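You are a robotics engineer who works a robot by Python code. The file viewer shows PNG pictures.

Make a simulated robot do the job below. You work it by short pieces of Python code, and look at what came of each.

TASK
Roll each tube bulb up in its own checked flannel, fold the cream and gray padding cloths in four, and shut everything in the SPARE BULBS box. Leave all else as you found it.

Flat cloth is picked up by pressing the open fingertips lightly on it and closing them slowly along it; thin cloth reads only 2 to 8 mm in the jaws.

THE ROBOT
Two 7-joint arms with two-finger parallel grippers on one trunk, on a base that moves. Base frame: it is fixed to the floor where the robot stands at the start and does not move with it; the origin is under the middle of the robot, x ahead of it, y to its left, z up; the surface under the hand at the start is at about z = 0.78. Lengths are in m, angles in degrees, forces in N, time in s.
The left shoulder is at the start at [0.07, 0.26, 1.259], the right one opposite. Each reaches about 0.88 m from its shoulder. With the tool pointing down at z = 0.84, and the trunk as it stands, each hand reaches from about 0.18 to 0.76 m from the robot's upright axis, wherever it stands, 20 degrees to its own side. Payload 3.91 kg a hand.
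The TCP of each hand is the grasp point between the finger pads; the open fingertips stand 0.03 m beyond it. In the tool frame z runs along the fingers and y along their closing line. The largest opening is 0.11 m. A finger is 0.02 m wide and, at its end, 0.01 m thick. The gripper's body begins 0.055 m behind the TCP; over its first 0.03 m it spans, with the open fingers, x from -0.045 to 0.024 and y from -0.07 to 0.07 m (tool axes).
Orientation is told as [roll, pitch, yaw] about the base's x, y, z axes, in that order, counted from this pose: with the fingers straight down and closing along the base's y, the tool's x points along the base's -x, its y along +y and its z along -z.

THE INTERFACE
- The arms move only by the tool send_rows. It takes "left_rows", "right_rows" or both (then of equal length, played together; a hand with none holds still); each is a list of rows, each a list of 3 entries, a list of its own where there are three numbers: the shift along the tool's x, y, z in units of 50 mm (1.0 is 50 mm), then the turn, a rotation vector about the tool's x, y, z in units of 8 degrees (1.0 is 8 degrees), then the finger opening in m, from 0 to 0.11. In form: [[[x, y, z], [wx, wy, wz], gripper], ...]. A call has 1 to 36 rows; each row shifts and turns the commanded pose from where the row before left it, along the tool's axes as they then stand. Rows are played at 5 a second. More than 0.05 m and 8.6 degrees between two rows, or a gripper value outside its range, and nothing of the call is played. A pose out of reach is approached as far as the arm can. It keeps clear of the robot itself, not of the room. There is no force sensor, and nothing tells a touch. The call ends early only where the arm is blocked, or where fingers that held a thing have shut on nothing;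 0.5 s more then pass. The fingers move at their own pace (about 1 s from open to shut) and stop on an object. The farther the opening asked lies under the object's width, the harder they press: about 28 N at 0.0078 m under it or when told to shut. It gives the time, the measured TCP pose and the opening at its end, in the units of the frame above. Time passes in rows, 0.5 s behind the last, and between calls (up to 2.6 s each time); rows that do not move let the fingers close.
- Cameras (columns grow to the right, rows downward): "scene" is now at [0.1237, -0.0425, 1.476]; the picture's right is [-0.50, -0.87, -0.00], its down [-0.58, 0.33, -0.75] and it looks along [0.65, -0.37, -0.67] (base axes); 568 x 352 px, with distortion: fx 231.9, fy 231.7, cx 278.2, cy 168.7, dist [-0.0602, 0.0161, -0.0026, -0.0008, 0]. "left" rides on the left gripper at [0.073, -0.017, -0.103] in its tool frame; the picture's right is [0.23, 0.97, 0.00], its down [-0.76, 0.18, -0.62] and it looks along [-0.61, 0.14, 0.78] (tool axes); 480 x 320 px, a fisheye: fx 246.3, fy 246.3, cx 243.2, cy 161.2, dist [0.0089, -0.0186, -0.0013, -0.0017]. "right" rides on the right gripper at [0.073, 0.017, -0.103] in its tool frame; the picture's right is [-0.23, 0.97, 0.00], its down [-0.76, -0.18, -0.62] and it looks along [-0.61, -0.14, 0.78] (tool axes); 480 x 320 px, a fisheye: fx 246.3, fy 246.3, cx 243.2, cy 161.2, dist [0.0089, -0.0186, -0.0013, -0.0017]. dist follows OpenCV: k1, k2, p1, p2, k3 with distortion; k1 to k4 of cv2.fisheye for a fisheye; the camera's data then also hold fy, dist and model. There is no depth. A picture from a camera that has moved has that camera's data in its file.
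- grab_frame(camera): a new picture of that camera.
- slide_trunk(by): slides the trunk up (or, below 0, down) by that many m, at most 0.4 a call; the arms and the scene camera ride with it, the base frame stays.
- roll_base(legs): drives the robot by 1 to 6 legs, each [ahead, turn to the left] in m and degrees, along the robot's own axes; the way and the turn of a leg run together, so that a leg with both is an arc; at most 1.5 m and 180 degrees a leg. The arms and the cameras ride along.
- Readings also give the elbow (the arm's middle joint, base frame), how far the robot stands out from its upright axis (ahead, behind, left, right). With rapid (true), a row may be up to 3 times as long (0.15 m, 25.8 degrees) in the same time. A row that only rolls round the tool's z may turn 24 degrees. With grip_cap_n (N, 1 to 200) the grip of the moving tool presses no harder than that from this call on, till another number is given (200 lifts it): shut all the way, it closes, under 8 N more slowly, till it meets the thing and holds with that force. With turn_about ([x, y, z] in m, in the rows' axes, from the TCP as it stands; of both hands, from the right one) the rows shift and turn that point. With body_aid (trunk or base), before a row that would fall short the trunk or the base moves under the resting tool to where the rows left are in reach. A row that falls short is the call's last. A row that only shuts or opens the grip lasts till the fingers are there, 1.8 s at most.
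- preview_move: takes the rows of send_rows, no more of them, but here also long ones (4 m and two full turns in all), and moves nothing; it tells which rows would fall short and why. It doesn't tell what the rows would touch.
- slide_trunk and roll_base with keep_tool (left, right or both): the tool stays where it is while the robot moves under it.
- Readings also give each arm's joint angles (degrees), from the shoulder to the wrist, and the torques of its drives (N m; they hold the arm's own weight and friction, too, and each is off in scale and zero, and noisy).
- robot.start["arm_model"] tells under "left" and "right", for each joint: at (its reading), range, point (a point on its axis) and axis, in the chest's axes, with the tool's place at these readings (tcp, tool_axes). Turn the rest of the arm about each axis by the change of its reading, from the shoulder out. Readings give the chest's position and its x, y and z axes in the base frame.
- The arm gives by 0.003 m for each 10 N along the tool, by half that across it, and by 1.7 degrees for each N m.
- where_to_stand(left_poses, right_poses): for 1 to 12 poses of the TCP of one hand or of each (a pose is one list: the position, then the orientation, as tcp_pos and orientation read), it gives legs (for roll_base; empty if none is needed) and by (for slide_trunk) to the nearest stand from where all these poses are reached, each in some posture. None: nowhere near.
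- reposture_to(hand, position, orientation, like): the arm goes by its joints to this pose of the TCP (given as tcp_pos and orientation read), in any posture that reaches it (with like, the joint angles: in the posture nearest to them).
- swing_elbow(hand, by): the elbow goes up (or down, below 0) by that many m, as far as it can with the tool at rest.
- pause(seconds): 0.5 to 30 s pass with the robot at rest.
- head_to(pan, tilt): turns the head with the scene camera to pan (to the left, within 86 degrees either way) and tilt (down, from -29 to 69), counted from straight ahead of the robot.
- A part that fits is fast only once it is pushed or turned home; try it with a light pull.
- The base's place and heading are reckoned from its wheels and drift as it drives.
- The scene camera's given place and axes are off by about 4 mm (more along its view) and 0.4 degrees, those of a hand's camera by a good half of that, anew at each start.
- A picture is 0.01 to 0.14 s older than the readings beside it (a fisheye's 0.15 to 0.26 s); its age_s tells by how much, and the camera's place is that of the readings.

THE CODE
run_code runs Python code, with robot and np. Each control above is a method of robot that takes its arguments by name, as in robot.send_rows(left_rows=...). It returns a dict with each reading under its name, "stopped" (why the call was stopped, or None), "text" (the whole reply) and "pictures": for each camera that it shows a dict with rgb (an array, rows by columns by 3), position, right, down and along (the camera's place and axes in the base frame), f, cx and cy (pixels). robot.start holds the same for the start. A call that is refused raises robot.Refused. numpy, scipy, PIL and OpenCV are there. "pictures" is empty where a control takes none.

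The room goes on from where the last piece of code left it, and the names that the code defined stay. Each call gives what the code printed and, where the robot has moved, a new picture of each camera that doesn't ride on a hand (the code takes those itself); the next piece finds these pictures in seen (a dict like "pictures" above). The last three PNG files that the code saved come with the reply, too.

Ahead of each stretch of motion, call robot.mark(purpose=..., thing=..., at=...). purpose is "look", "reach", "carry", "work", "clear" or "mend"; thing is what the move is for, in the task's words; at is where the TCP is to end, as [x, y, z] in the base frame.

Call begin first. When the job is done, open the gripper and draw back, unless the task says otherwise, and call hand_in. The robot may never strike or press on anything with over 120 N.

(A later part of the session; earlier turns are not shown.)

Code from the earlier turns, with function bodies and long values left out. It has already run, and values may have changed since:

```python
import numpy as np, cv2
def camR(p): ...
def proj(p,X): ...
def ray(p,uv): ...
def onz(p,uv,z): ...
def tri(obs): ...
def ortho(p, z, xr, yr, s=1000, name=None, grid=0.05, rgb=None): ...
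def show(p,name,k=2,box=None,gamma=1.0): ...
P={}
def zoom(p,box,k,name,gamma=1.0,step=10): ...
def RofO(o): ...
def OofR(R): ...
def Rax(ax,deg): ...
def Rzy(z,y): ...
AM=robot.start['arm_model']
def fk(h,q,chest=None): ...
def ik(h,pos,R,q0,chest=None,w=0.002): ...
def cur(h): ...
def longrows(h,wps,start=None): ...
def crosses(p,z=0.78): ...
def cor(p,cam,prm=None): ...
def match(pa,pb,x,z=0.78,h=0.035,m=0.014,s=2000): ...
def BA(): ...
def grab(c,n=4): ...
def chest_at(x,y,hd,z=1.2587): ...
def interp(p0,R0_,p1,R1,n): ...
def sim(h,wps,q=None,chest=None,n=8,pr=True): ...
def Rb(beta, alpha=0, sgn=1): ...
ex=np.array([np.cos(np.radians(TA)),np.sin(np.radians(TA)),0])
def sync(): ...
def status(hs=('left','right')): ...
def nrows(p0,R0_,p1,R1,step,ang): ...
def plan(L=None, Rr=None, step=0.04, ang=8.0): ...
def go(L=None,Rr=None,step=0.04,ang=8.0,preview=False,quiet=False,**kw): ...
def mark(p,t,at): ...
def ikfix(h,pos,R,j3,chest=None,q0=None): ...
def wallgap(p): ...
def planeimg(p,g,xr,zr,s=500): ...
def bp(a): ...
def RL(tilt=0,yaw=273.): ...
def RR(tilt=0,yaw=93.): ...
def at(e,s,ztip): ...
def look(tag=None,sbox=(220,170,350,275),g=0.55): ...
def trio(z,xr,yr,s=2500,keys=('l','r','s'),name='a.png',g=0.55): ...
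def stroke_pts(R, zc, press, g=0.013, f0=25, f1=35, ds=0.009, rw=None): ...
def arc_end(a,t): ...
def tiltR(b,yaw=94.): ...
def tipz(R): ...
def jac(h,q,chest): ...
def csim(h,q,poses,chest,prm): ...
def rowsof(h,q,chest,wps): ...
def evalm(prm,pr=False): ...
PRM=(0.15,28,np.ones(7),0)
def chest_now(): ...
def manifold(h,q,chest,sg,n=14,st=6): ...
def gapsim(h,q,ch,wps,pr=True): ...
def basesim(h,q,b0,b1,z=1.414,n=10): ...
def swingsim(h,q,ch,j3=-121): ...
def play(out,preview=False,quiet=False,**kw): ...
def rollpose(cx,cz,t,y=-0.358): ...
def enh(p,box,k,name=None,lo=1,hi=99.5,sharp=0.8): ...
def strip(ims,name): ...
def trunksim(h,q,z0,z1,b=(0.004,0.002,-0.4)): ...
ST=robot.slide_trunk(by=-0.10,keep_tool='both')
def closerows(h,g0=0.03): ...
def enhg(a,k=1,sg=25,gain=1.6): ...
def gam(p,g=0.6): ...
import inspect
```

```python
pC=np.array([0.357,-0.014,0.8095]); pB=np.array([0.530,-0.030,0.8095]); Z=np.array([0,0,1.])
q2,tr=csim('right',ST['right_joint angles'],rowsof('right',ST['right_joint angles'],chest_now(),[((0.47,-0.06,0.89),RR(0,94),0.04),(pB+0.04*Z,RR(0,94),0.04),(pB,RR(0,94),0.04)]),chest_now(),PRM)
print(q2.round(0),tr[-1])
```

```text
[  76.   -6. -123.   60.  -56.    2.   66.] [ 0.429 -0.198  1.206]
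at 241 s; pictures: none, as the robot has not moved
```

```python
mark('reach','two corners of the gray padding cloth',pC)
go([((0.33,0.07,0.872),None,0.03),(pC+0.03*Z,RL(0,274),0.03)],[((0.47,-0.055,0.88),None,0.03),(pB+0.03*Z,RR(0,94),0.03)],grip_cap_n=18)
look('g1')
ortho(P['r'],0.783,(0.44,0.62),(-0.1,0.08),s=4000,name='c.png',grid=0.02,rgb=gam(P['r']))
```

```text
left pos [0.3573, -0.0147, 0.8395] ori [0.1, 0.1, -85.9] w 0.0295 dev(mm) [ 0.3 -0.7  0. ] elbow [0.431, 0.181, 1.21] 
   q [76.1, -7.6, -119.6, 96.7, -64.0, -16.9, 108.6] tq [19.32, -2.11, 6.85, 1.04, 0.02, -0.1, 0.06]
right pos [0.5299, -0.0302, 0.839] ori [-0.2, 0.2, 94.2] w 0.0307 dev(mm) [-0.1 -0.2 -0.5] elbow [0.434, -0.211, 1.221] 
   q [77.8, -3.8, -117.9, 64.8, -60.5, -0.3, 66.9] tq [31.52, 0.38, 5.26, 0.03, -0.01, 0.04, 0.03]
t 242.9 stopped None base [0.0043, 0.0021, -0.4] chest z 1.3145
gap now 0.207 (predicted end 0.210, min 0.129)
at 243 s; pictures: scene, a.png, b.png, c.png
```

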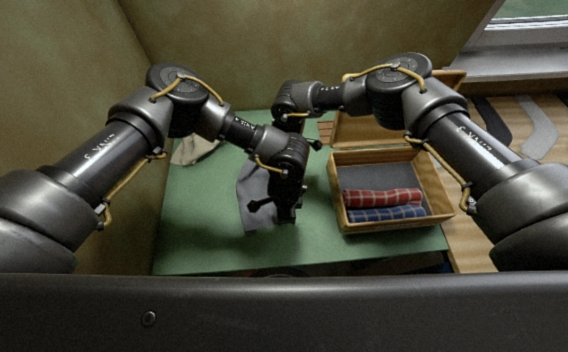

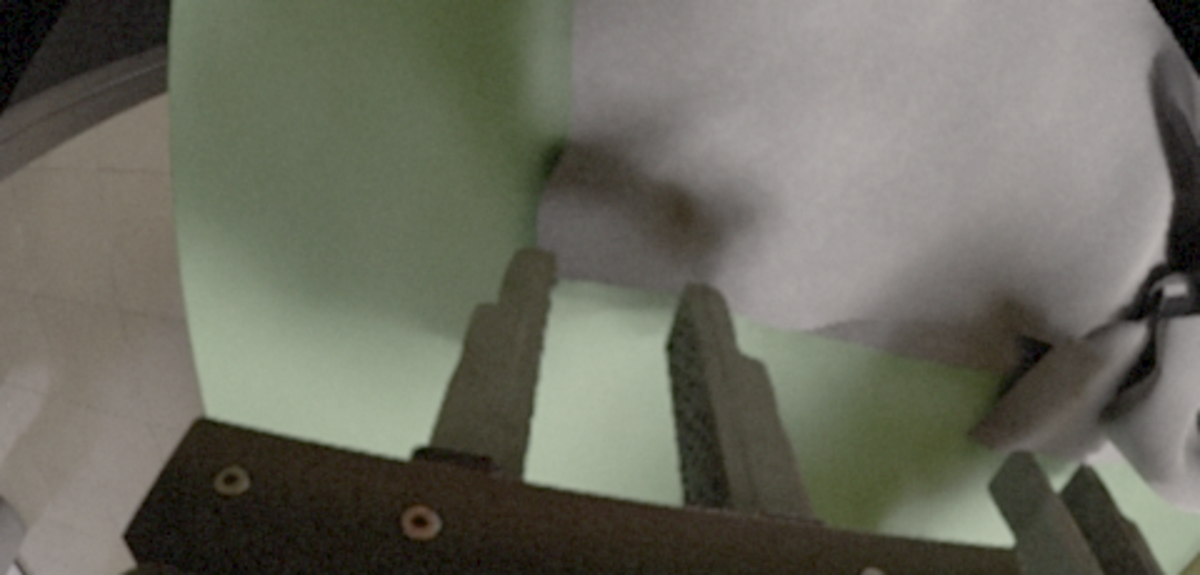

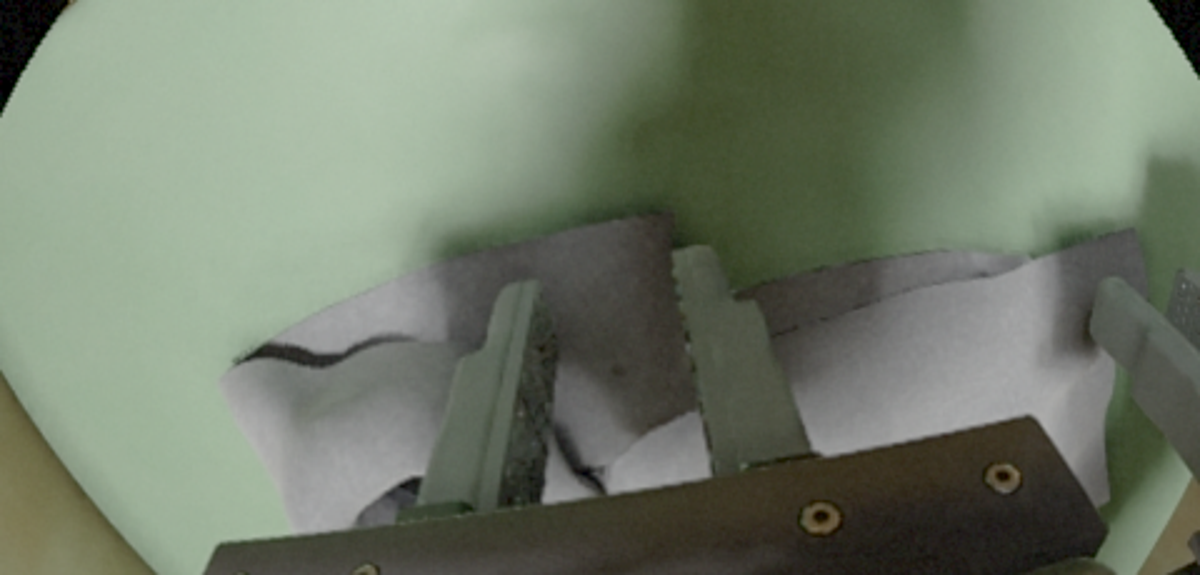

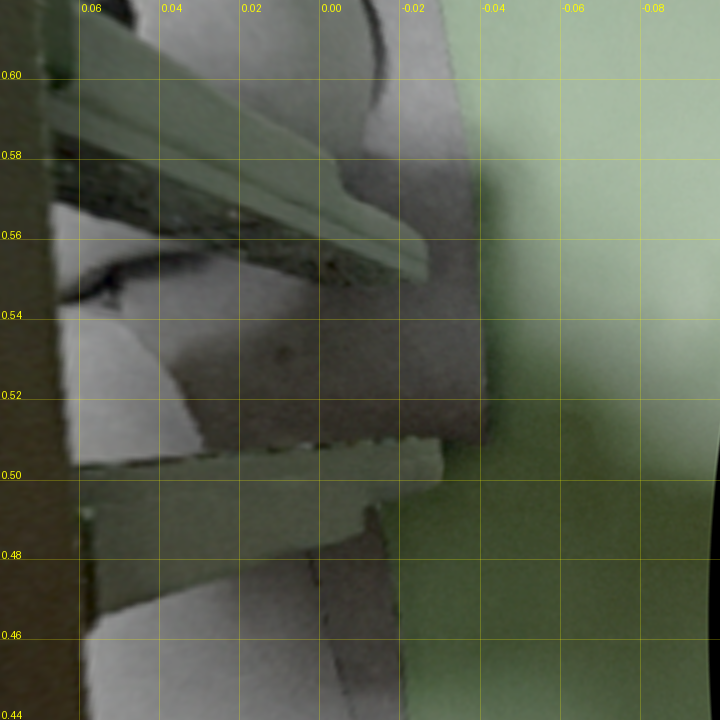

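```python
pB=np.array([0.530,-0.031,0.8095])
def closeat(p,g0=0.03):
    p=np.array(p,float); gs=list(np.arange(g0-0.005,0.008,-0.005))+[0.0,0.0]
    return [(p-[0,0,0.0001*((k+1)%2)],None,float(g),1) for k,g in enumerate(gs)]
WL=[(pC+0.008*Z,None,0.03,1),(pC,None,0.03,1)]+closeat(pC)+[(pC-0.0001*Z,None,0.0,1),(pC,None,0.0,1),(pC+0.012*Z,None,0.0,1),(pC+0.04*Z,None,0.0,1)]
WR=[(pB+0.008*Z,None,0.03,1),(pB,None,0.03,1)]+closeat(pB)+[(pB-0.0001*Z,None,0.0,1),(pB,None,0.0,1),(pB+0.012*Z,None,0.0,1),(pB+0.04*Z,None,0.0,1)]
go(WL,WR,grip_cap_n=18)
look('g2')
```

```text
left pos [0.3572, -0.0146, 0.8493] ori [0.3, 0.3, -86.0] w 0.0024 dev(mm) [ 0.2 -0.6 -0.2] elbow [0.433, 0.18, 1.218] 
   q [77.3, -7.7, -119.1, 98.3, -65.0, -16.6, 110.3] tq [17.76, -2.4, 7.18, 1.15, -0.03, 0.1, -0.02]
right pos [0.5303, -0.0311, 0.8492] ori [0.2, 0.2, 93.8] w 0.0024 dev(mm) [ 0.3 -0.1 -0.3] elbow [0.437, -0.213, 1.229] 
   q [79.0, -3.4, -117.6, 66.3, -61.4, 0.3, 68.1] tq [30.99, -0.23, 4.88, -0.85, -0.04, 0.16, -0.03]
t 247.4 stopped None base [0.0042, 0.0021, -0.4] chest z 1.3147
gap now 0.208 (predicted end 0.205, min 0.203)
at 247 s; pictures: scene, a.png, b.png, c.png
```

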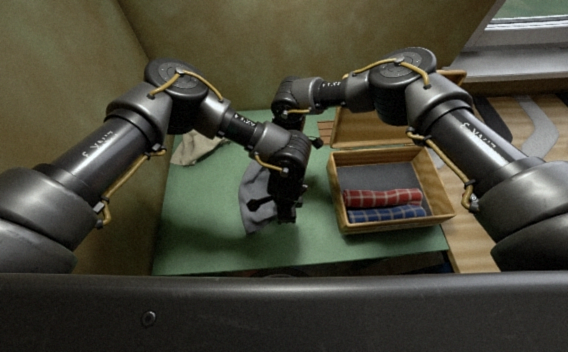

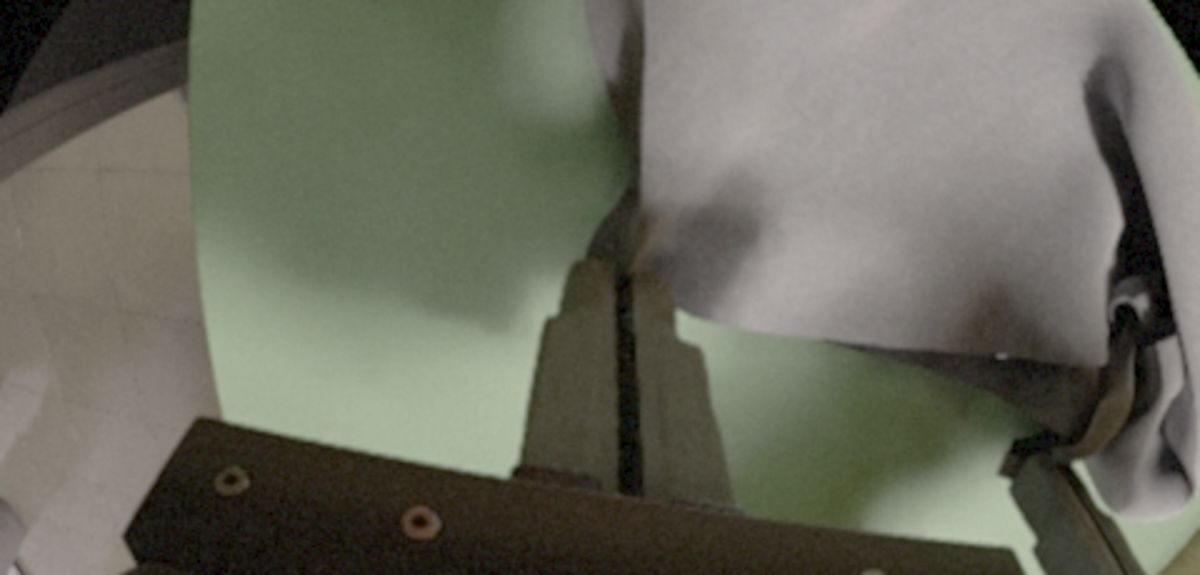

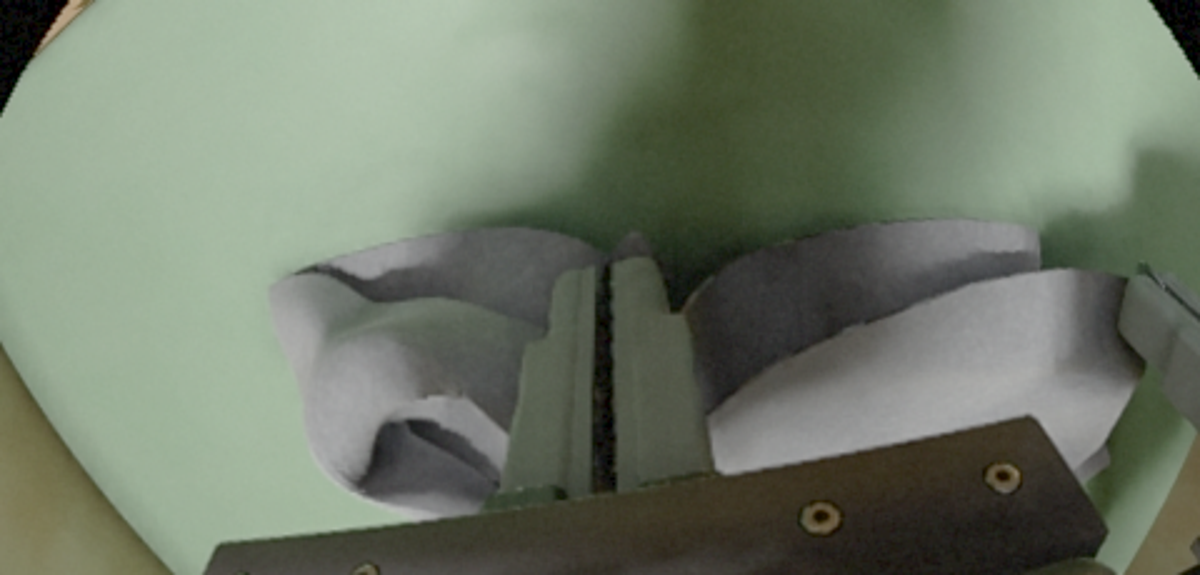

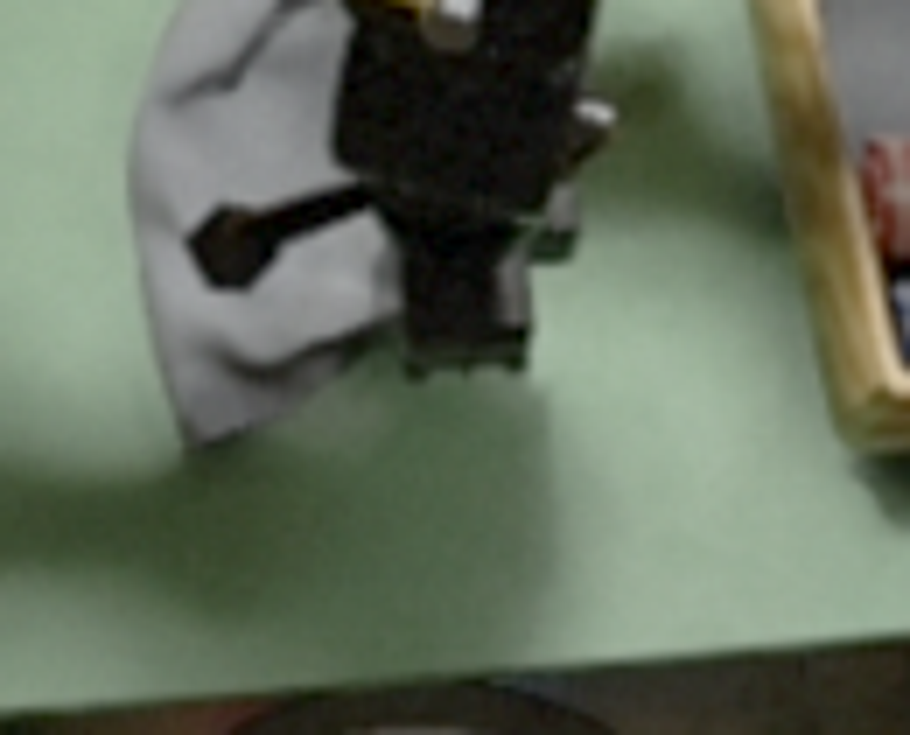

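```python
mark('work','spread the gray padding cloth',(0.42,0.12,1.2))
go([((0.365,0.02,0.93),None,0.0),((0.385,0.07,1.02),RL(0,262),0.0)],[((0.51,-0.06,0.93),None,0.0),((0.47,-0.10,1.02),RR(0,94),0.0)],step=0.035)
look('g3',sbox=(200,130,370,275))
show(P['l'],'a.png',gamma=0.55,k=2.5); show(P['r'],'b.png',gamma=0.55,k=2.5)
```

```text
left pos [0.385, 0.0689, 1.0192] ori [0.4, 0.1, -97.8] w 0.0024 dev(mm) [ 0.  -1.1 -0.8] elbow [0.449, 0.276, 1.372] 
   q [100.5, 7.3, -110.2, 123.7, -68.8, -1.8, 107.0] tq [19.35, 0.23, 7.13, -0.81, -0.15, 0.08, -0.06]
right pos [0.4702, -0.1005, 1.0187] ori [-0.1, 0.2, 93.8] w 0.0024 dev(mm) [ 0.2 -0.5 -1.3] elbow [0.441, -0.318, 1.368] 
   q [100.0, 12.7, -111.4, 107.8, -69.1, 3.5, 89.6] tq [28.78, 0.78, 5.97, -0.46, -0.14, 0.22, -0.07]
t 249.4 stopped None base [0.0042, 0.0021, -0.4] chest z 1.3136
gap now 0.113 (predicted end 0.122, min 0.119)
at 252 s; pictures: scene, c.png, a.png, b.png
```

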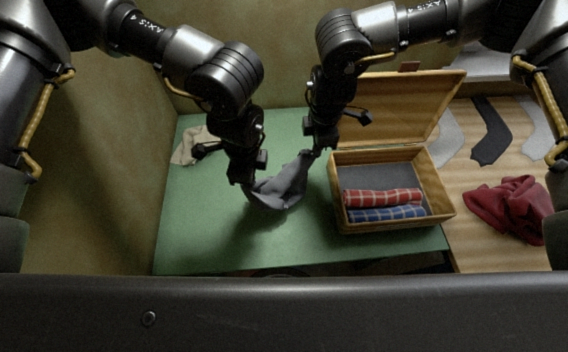

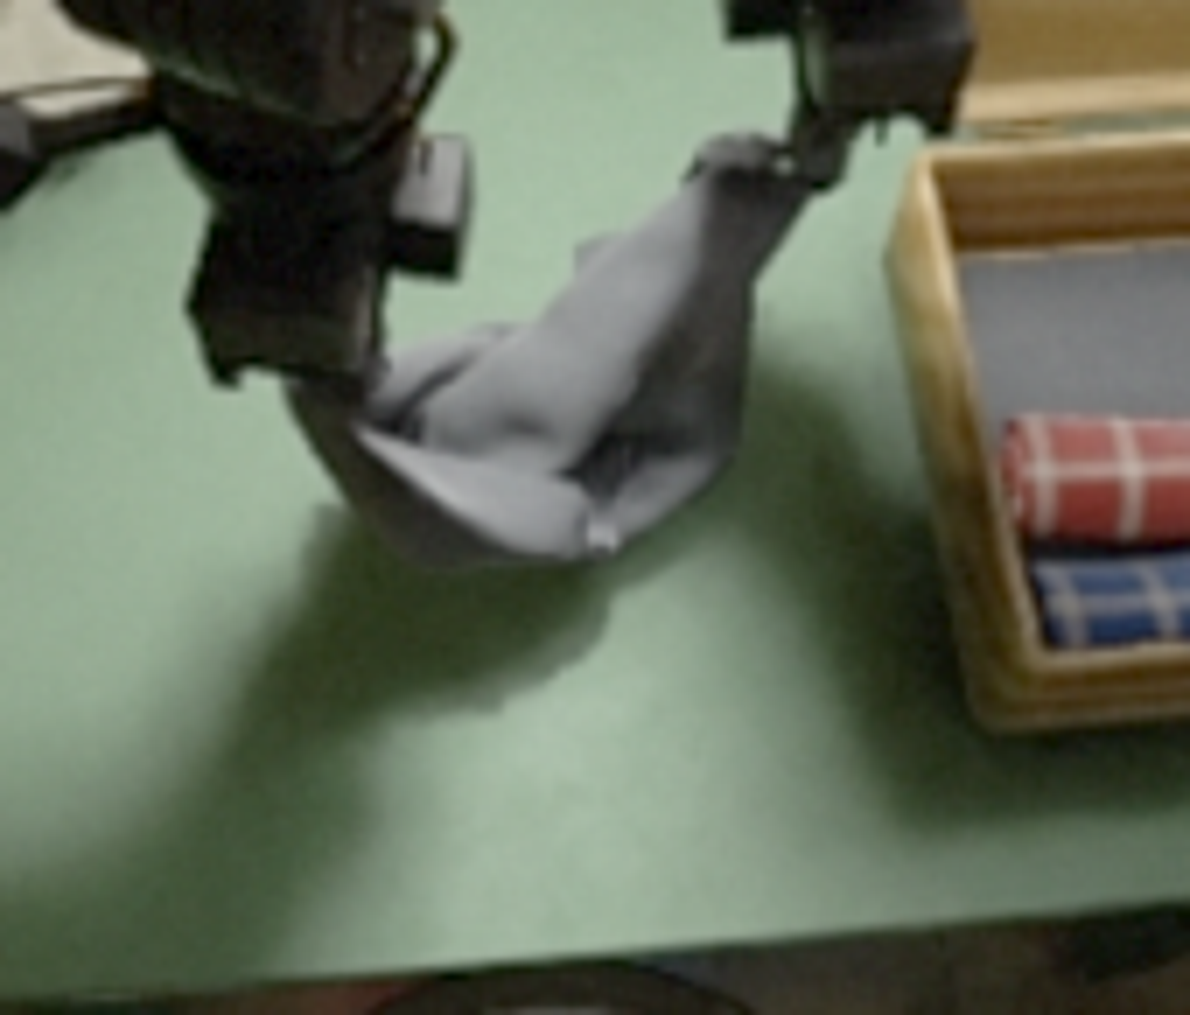

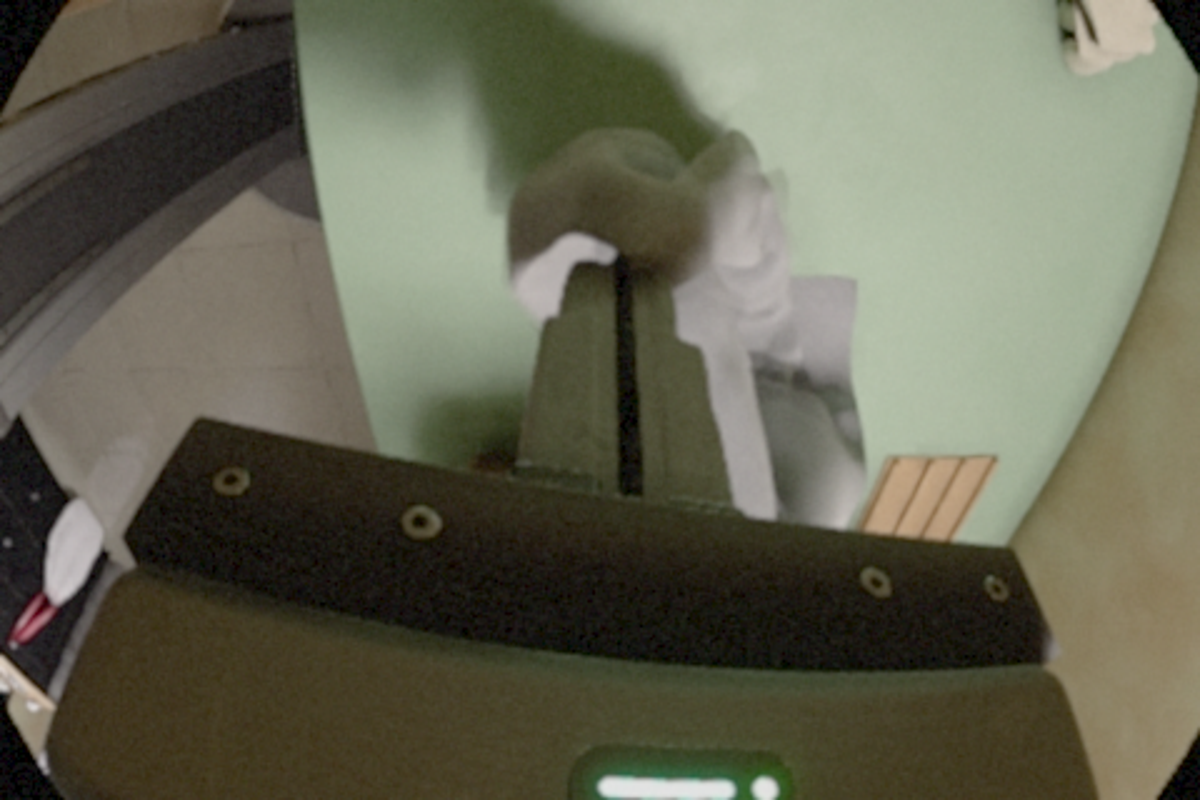

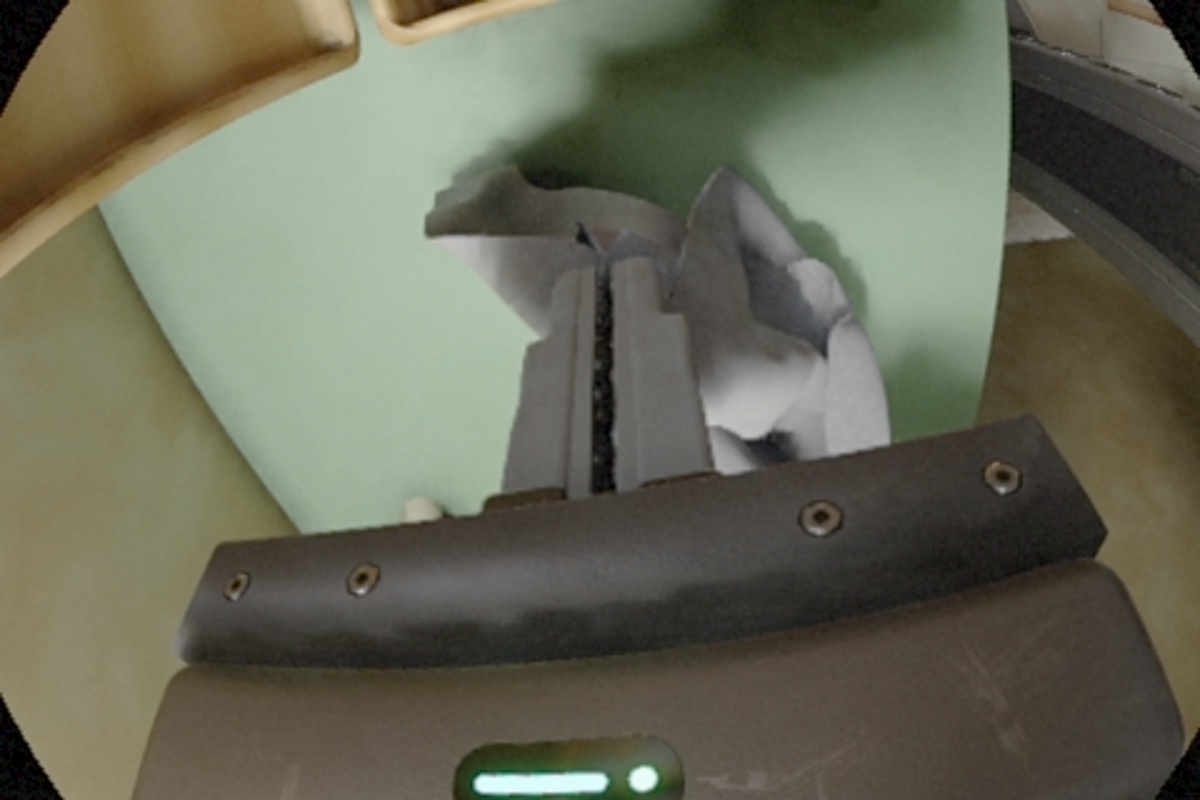

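```python
WL=[((0.41,0.11,1.15),RL(0,250),0.0)]; WR=[((0.42,-0.15,1.15),RR(0,94),0.0)]
go(WL,WR,preview=True)
go(WL,WR,step=0.035)
look('g4',sbox=(180,100,380,275))
zoom(P['s'],(180,100,380,275),6,'c.png',0.65,step=0)
show(P['l'],'a.png',gamma=0.55,k=2.5); show(P['r'],'b.png',gamma=0.55,k=2.5)
```

```text
4 rows: every row is in reach
Traceback (most recent call last):
  File "code93", line 3, in <module>
    go(WL,WR,step=0.035)
    ~~^^^^^^^^^^^^^^^^^^
  File "code11", line 43, in go
    def go(L=None,Rr=None,step=0.04,ang=8.0,preview=False,quiet=False,**kw): return play(plan(L,Rr,step,ang),preview,quiet,**kw)
                                                                                    ~~~~^^^^^^^^^^^^^^^^^^^^^^^^^^^^^^^^^^^^^^^^
  File "code62", line 6, in play
    if gm<0.066: raise RuntimeError('predicted wall gap %.3f'%gm)
                 ^^^^^^^^^^^^^^^^^^^^^^^^^^^^^^^^^^^^^^^^^^^^^^^^
RuntimeError: predicted wall gap 0.049
at 252 s; pictures: scene
```

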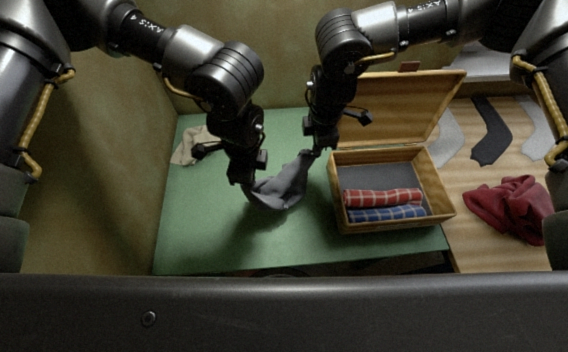

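```python
q=ST['left_joint angles']; ch=chest_now()
for p,R,tag in [((0.41,0.07,1.15),RL(0,262),'a'),((0.41,0.07,1.15),RL(0,274),'a2'),((0.41,0.11,1.15),Rax(ex,15)@RL(0,262),'b'),((0.41,0.11,1.15),Rax(ex,25)@RL(0,274),'c'),((0.41,0.15,1.15),Rax(ex,35)@RL(0,274),'d'),((0.45,0.13,1.12),Rax(ex,25)@RL(0,274),'e'),((0.41,0.18,1.12),Rax(ex,35)@RL(0,274),'f')]:
    print(tag,end=''); gapsim('left',q,ch,[(p,R,0.035)])
print(AM['left']['range'])
```

```text
a  -> [ 121.   10. -108.  122.  -63.   20.  104.] elbow [0.404 0.296 1.501] gap min 0.088 end 0.090
a2  -> [ 121.   10. -108.  122.  -64.   20.  116.] elbow [0.404 0.296 1.5  ] gap min 0.087 end 0.089
b  -> [ 126.    4. -116.  120.  -68.   27.  101.] elbow [0.391 0.255 1.524] gap min 0.116 end 0.130
c  -> [ 127.   -4. -119.  115.  -71.   33.  111.] elbow [0.384 0.202 1.527] gap min 0.129 end 0.182
d  -> [ 128.   -8. -125.  116.  -74.   35.  109.] elbow [0.379 0.182 1.528] gap min 0.129 end 0.201
e  -> [ 122.   -3. -124.  109.  -72.   28.  104.] elbow [0.404 0.213 1.498] gap min 0.123 end 0.173
f  -> [ 124.   -4. -128.  120.  -74.   28.  111.] elbow [0.398 0.204 1.506] gap min 0.124 end 0.181
[[-66.0, 170.0], [-23.0, 147.0], [-147.0, 147.0], [2.0, 144.0], [-84.0, 84.0], [-115.0, 115.0], [-172.0, 172.0]]
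at 252 s; pictures: none, as the robot has not moved
```

```python
WL=[((0.41,0.11,1.15),Rax(ex,22)@RL(0,274),0.0)]; WR=[((0.42,-0.15,1.15),RR(0,94),0.0)]
go(WL,WR,preview=True)
go(WL,WR,step=0.035)
look('g4',sbox=(180,100,380,275))
zoom(P['s'],(180,100,380,275),6,'c.png',0.65,step=0)
show(P['l'],'a.png',gamma=0.55,k=2.5); show(P['r'],'b.png',gamma=0.55,k=2.5)
```

```text
4 rows: every row is in reach
left pos [0.4086, 0.1094, 1.1497] ori [0.0, 21.7, -85.7] w 0.0024 dev(mm) [-1.4 -0.6 -0.3] elbow [0.384, 0.217, 1.53] 
   q [127.0, -2.1, -118.5, 117.3, -68.9, 30.8, 113.1] tq [18.24, 3.74, 4.98, -2.56, -0.77, 0.24, 0.03]
right pos [0.4195, -0.1499, 1.1492] ori [-0.1, 0.2, 93.9] w 0.0024 dev(mm) [-0.5  0.1 -0.8] elbow [0.391, -0.379, 1.478] 
   q [118.3, 22.4, -106.4, 126.4, -70.6, 17.8, 98.8] tq [25.0, 0.4, 5.49, -2.27, -0.21, 0.19, -0.03]
t 253.9 stopped None base [0.0042, 0.0021, -0.4] chest z 1.3145
gap now 0.167 (predicted end 0.168, min 0.122)
at 256 s; pictures: scene, c.png, a.png, b.png
```

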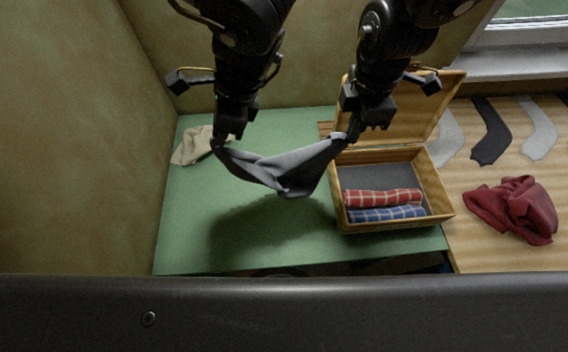

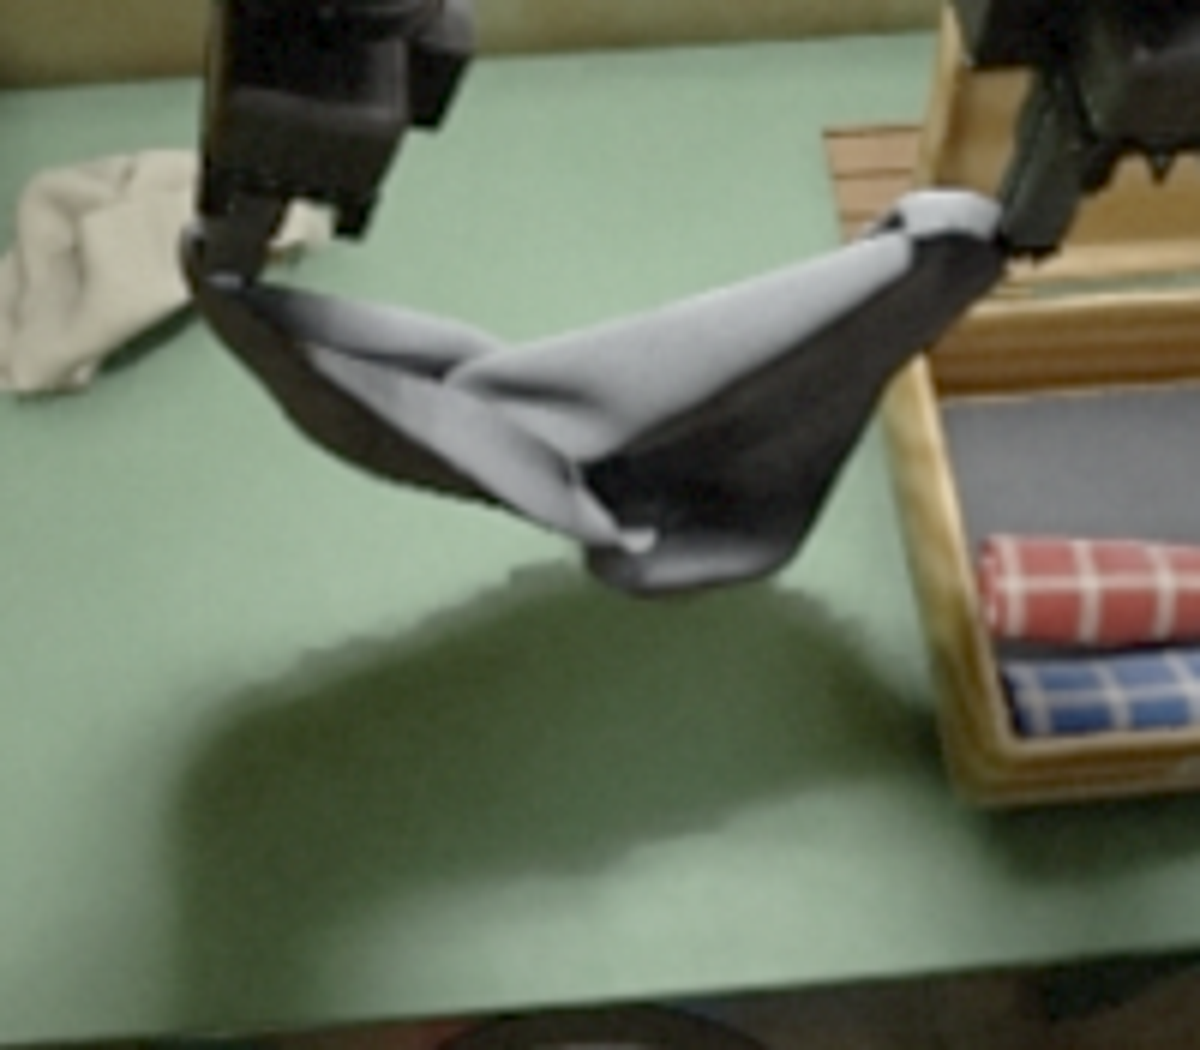

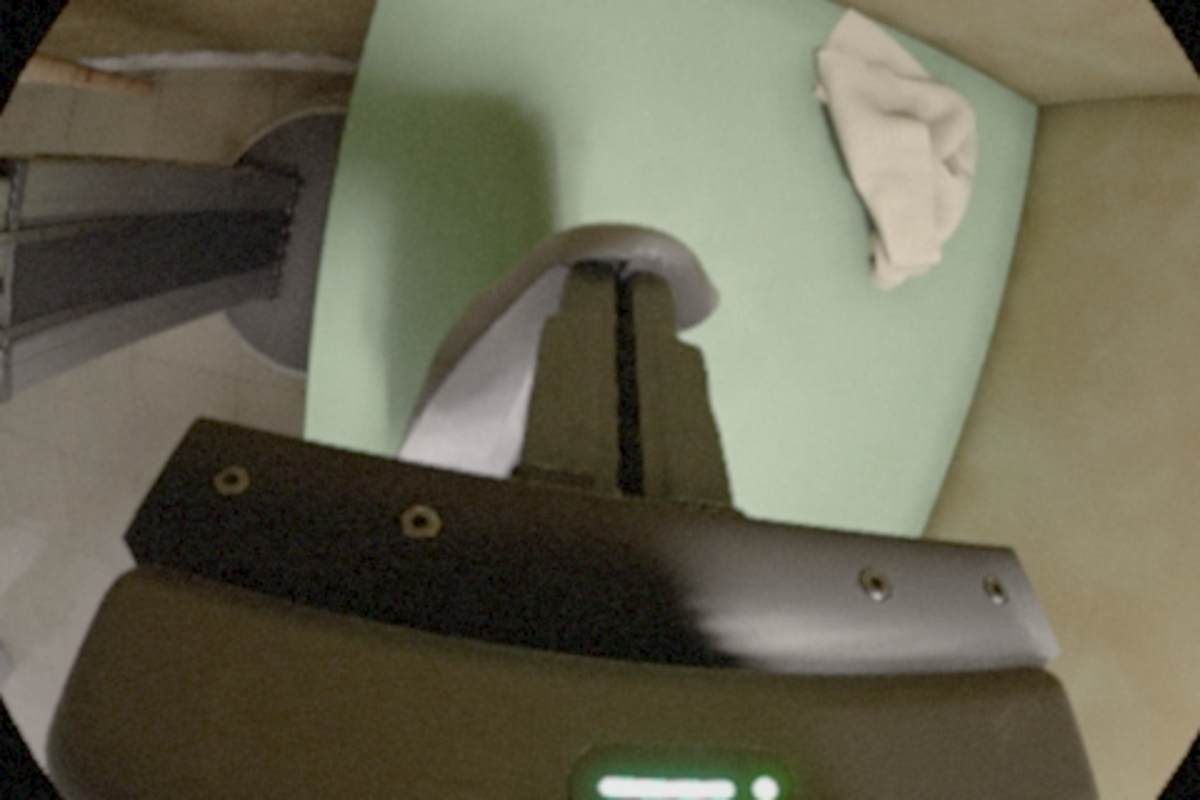

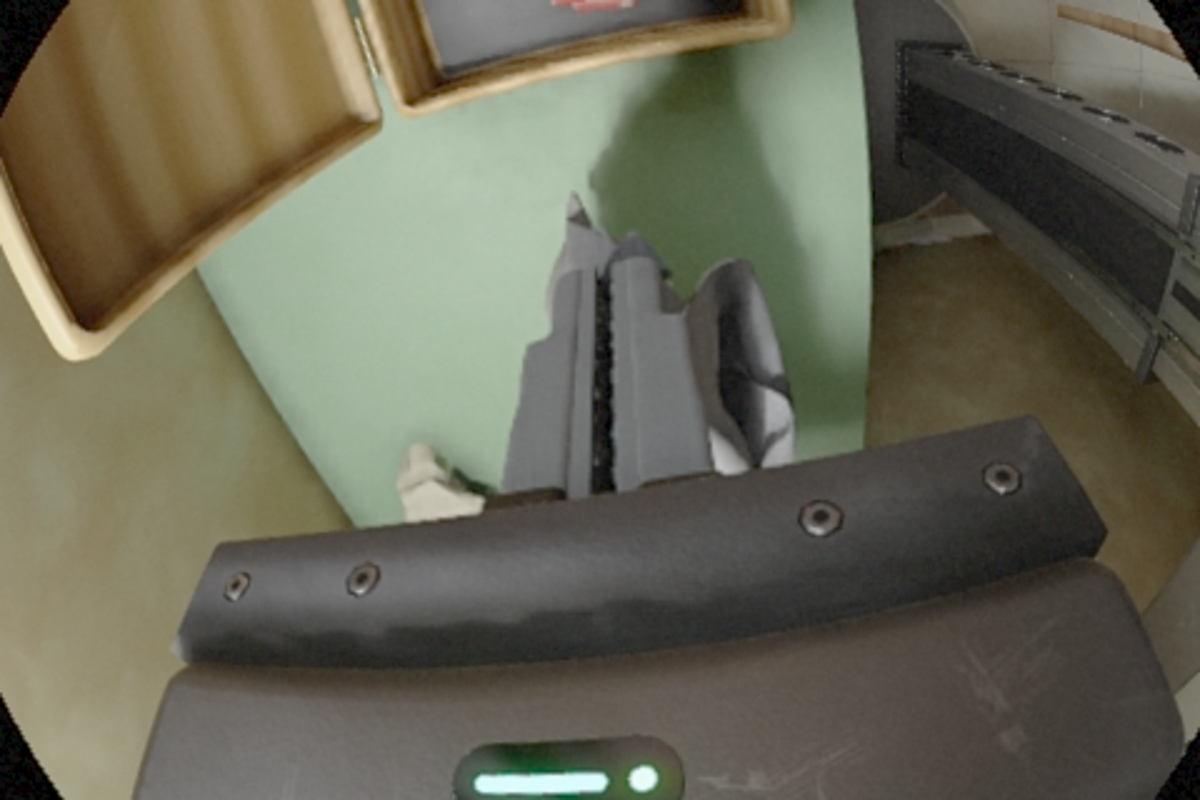

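```python
WL=[((0.41,0.17,1.12),Rax(ex,30)@RL(0,274),0.0)]; WR=[((0.425,-0.19,1.12),RR(0,94),0.0)]
go(WL,WR,preview=True)
go(WL,WR,step=0.025)
look('g5')
zoom(P['s'],(170,100,390,275),5.5,'c.png',0.65,step=0)
show(P['l'],'a.png',gamma=0.55,k=2.5); show(P['r'],'b.png',gamma=0.55,k=2.5)
```

```text
2 rows: every row is in reach
left pos [0.4085, 0.1695, 1.12] ori [0.3, 30.0, -85.6] w 0.0024 dev(mm) [-1.5 -0.5  0. ] elbow [0.399, 0.223, 1.507] 
   q [123.4, -1.5, -124.9, 120.9, -72.4, 26.4, 112.1] tq [18.1, 3.67, 4.35, -1.7, -1.15, 0.18, 0.15]
right pos [0.4245, -0.1899, 1.1194] ori [-0.1, 0.1, 93.9] w 0.0024 dev(mm) [-0.5  0.1 -0.6] elbow [0.388, -0.415, 1.452] 
   q [115.0, 28.1, -109.5, 127.6, -71.0, 12.9, 93.5] tq [25.32, 0.52, 5.17, -1.38, -0.46, 0.12, -0.02]
t 257.5 stopped None base [0.0043, 0.0021, -0.4] chest z 1.3145
gap now 0.162 (predicted end 0.172, min 0.169)
Traceback (most recent call last):
  File "code96", line 5, in <module>
    zoom(P['s'],(170,100,390,275),5.5,'c.png',0.65,step=0)
    ~~~~^^^^^^^^^^^^^^^^^^^^^^^^^^^^^^^^^^^^^^^^^^^^^^^^^^
  File "code4", line 5, in zoom
    im=Image.fromarray(a).crop(box); im=im.resize((im.width*k,im.height*k),Image.BICUBIC)
                                        ~~~~~~~~~^^^^^^^^^^^^^^^^^^^^^^^^^^^^^^^^^^^^^^^^
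TypeError: 'float' object cannot be interpreted as an integer
at 258 s; pictures: scene, a.png, b.png, c.png
```

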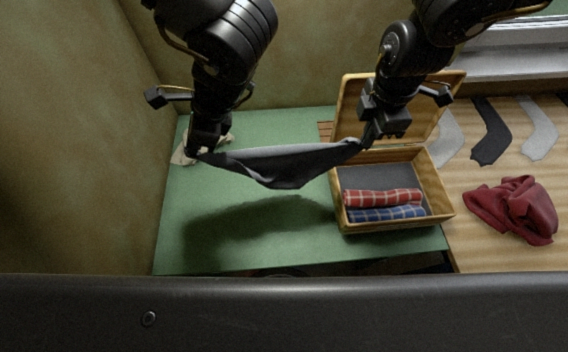

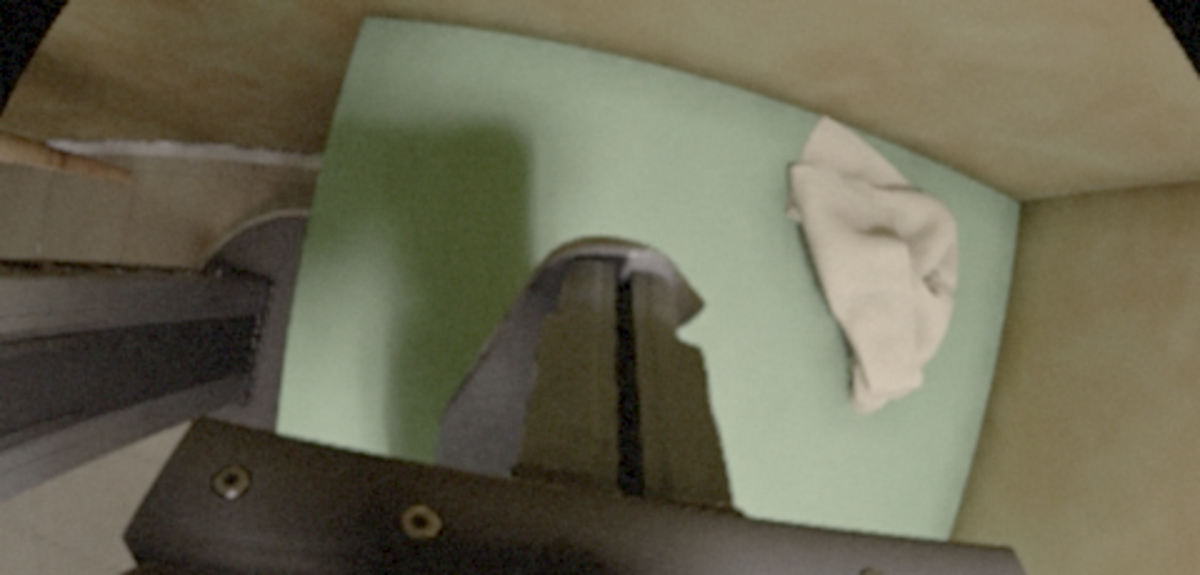

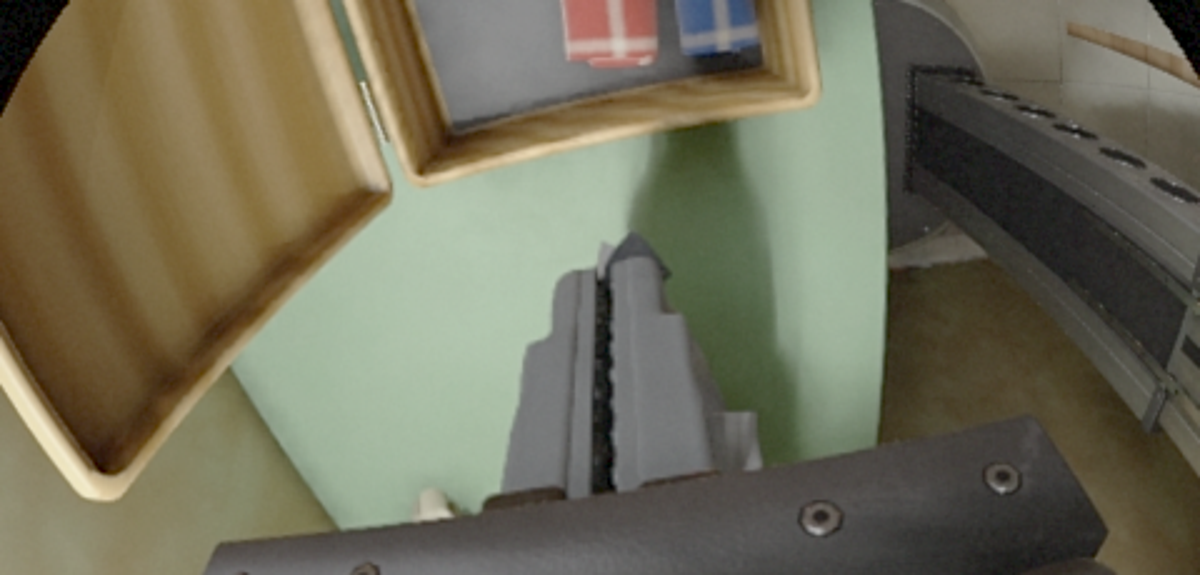

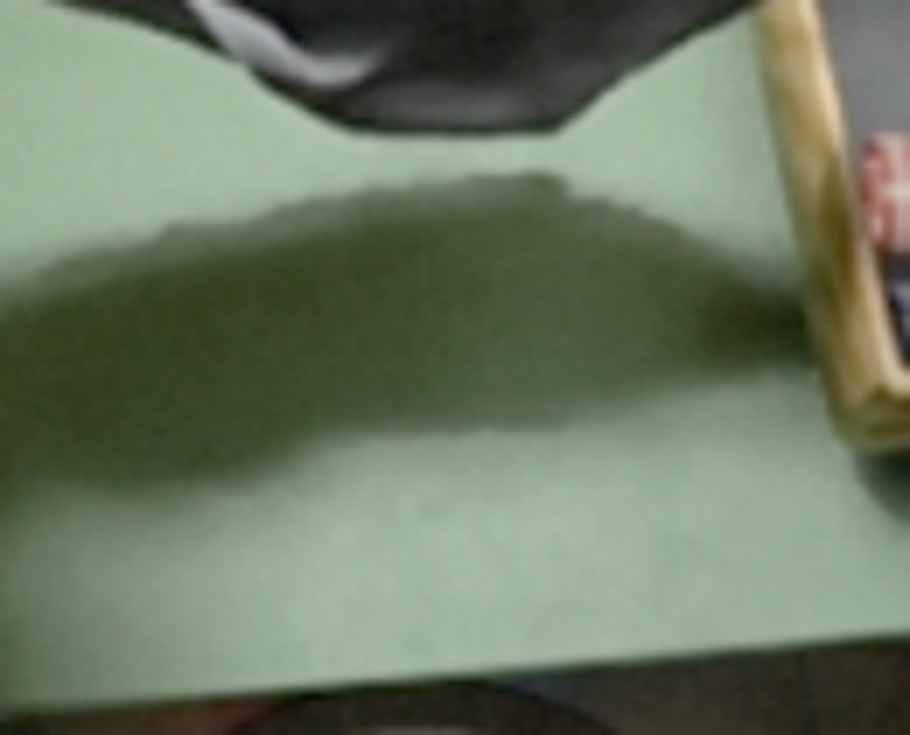

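```python
s=grab('scene',8); P['s']=s
enh(s,(185,120,385,210),7,'a.png',lo=0.5,hi=90)
zoom(s,(185,120,385,210),7,'b.png',0.45,step=0)
```

```text
at 258 s; pictures: a.png, b.png
```

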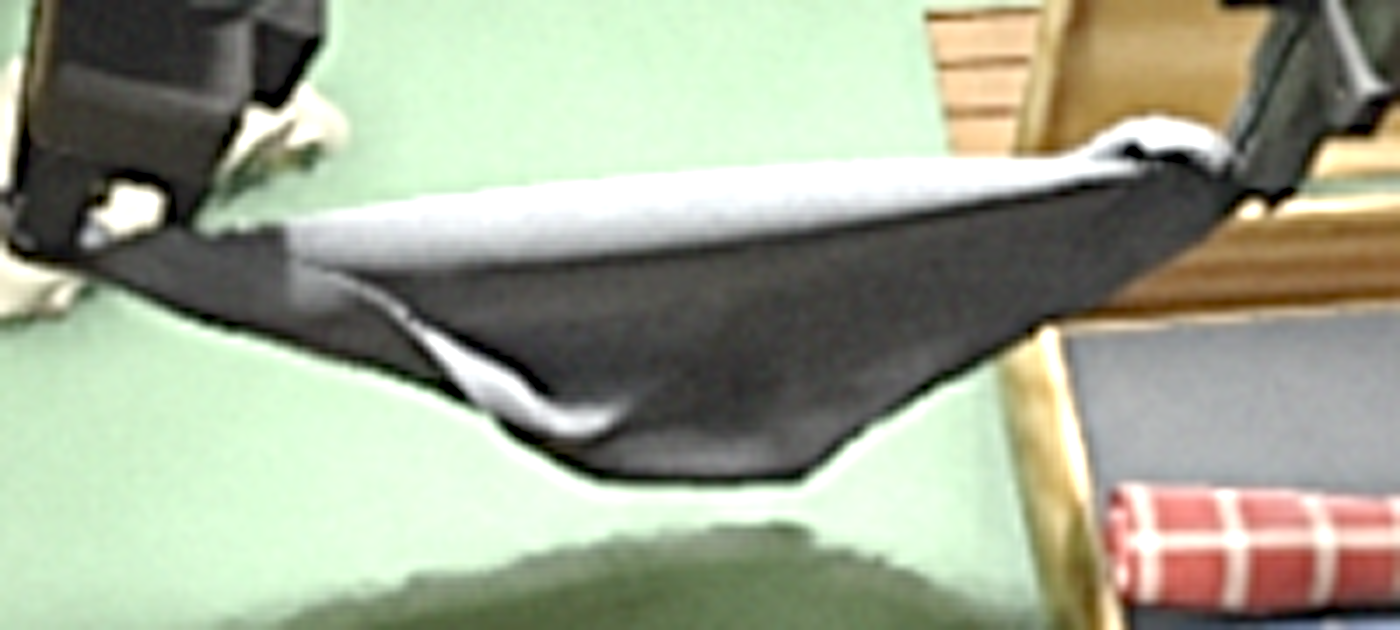

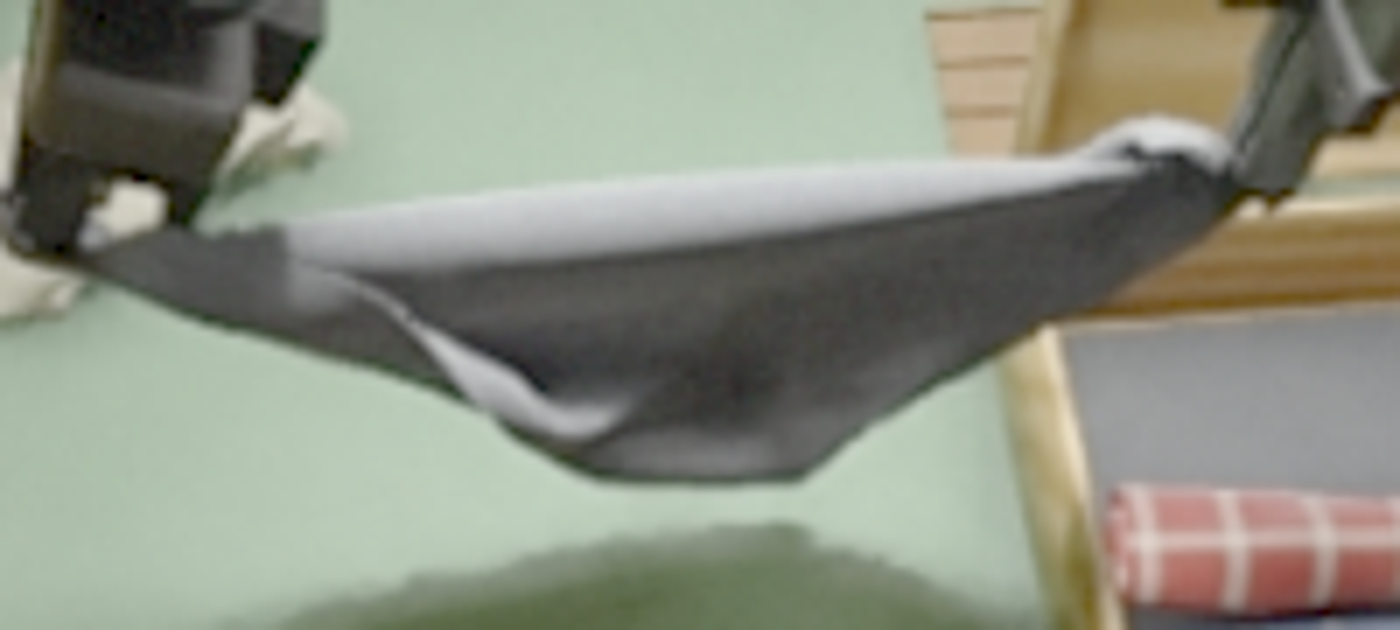

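```python
r_=grab('right',8); P['r']=r_
enh(r_,(200,70,340,200),8,'a.png')
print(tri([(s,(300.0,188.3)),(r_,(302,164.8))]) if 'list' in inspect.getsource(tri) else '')
```

```text
at 258 s; pictures: a.png
```

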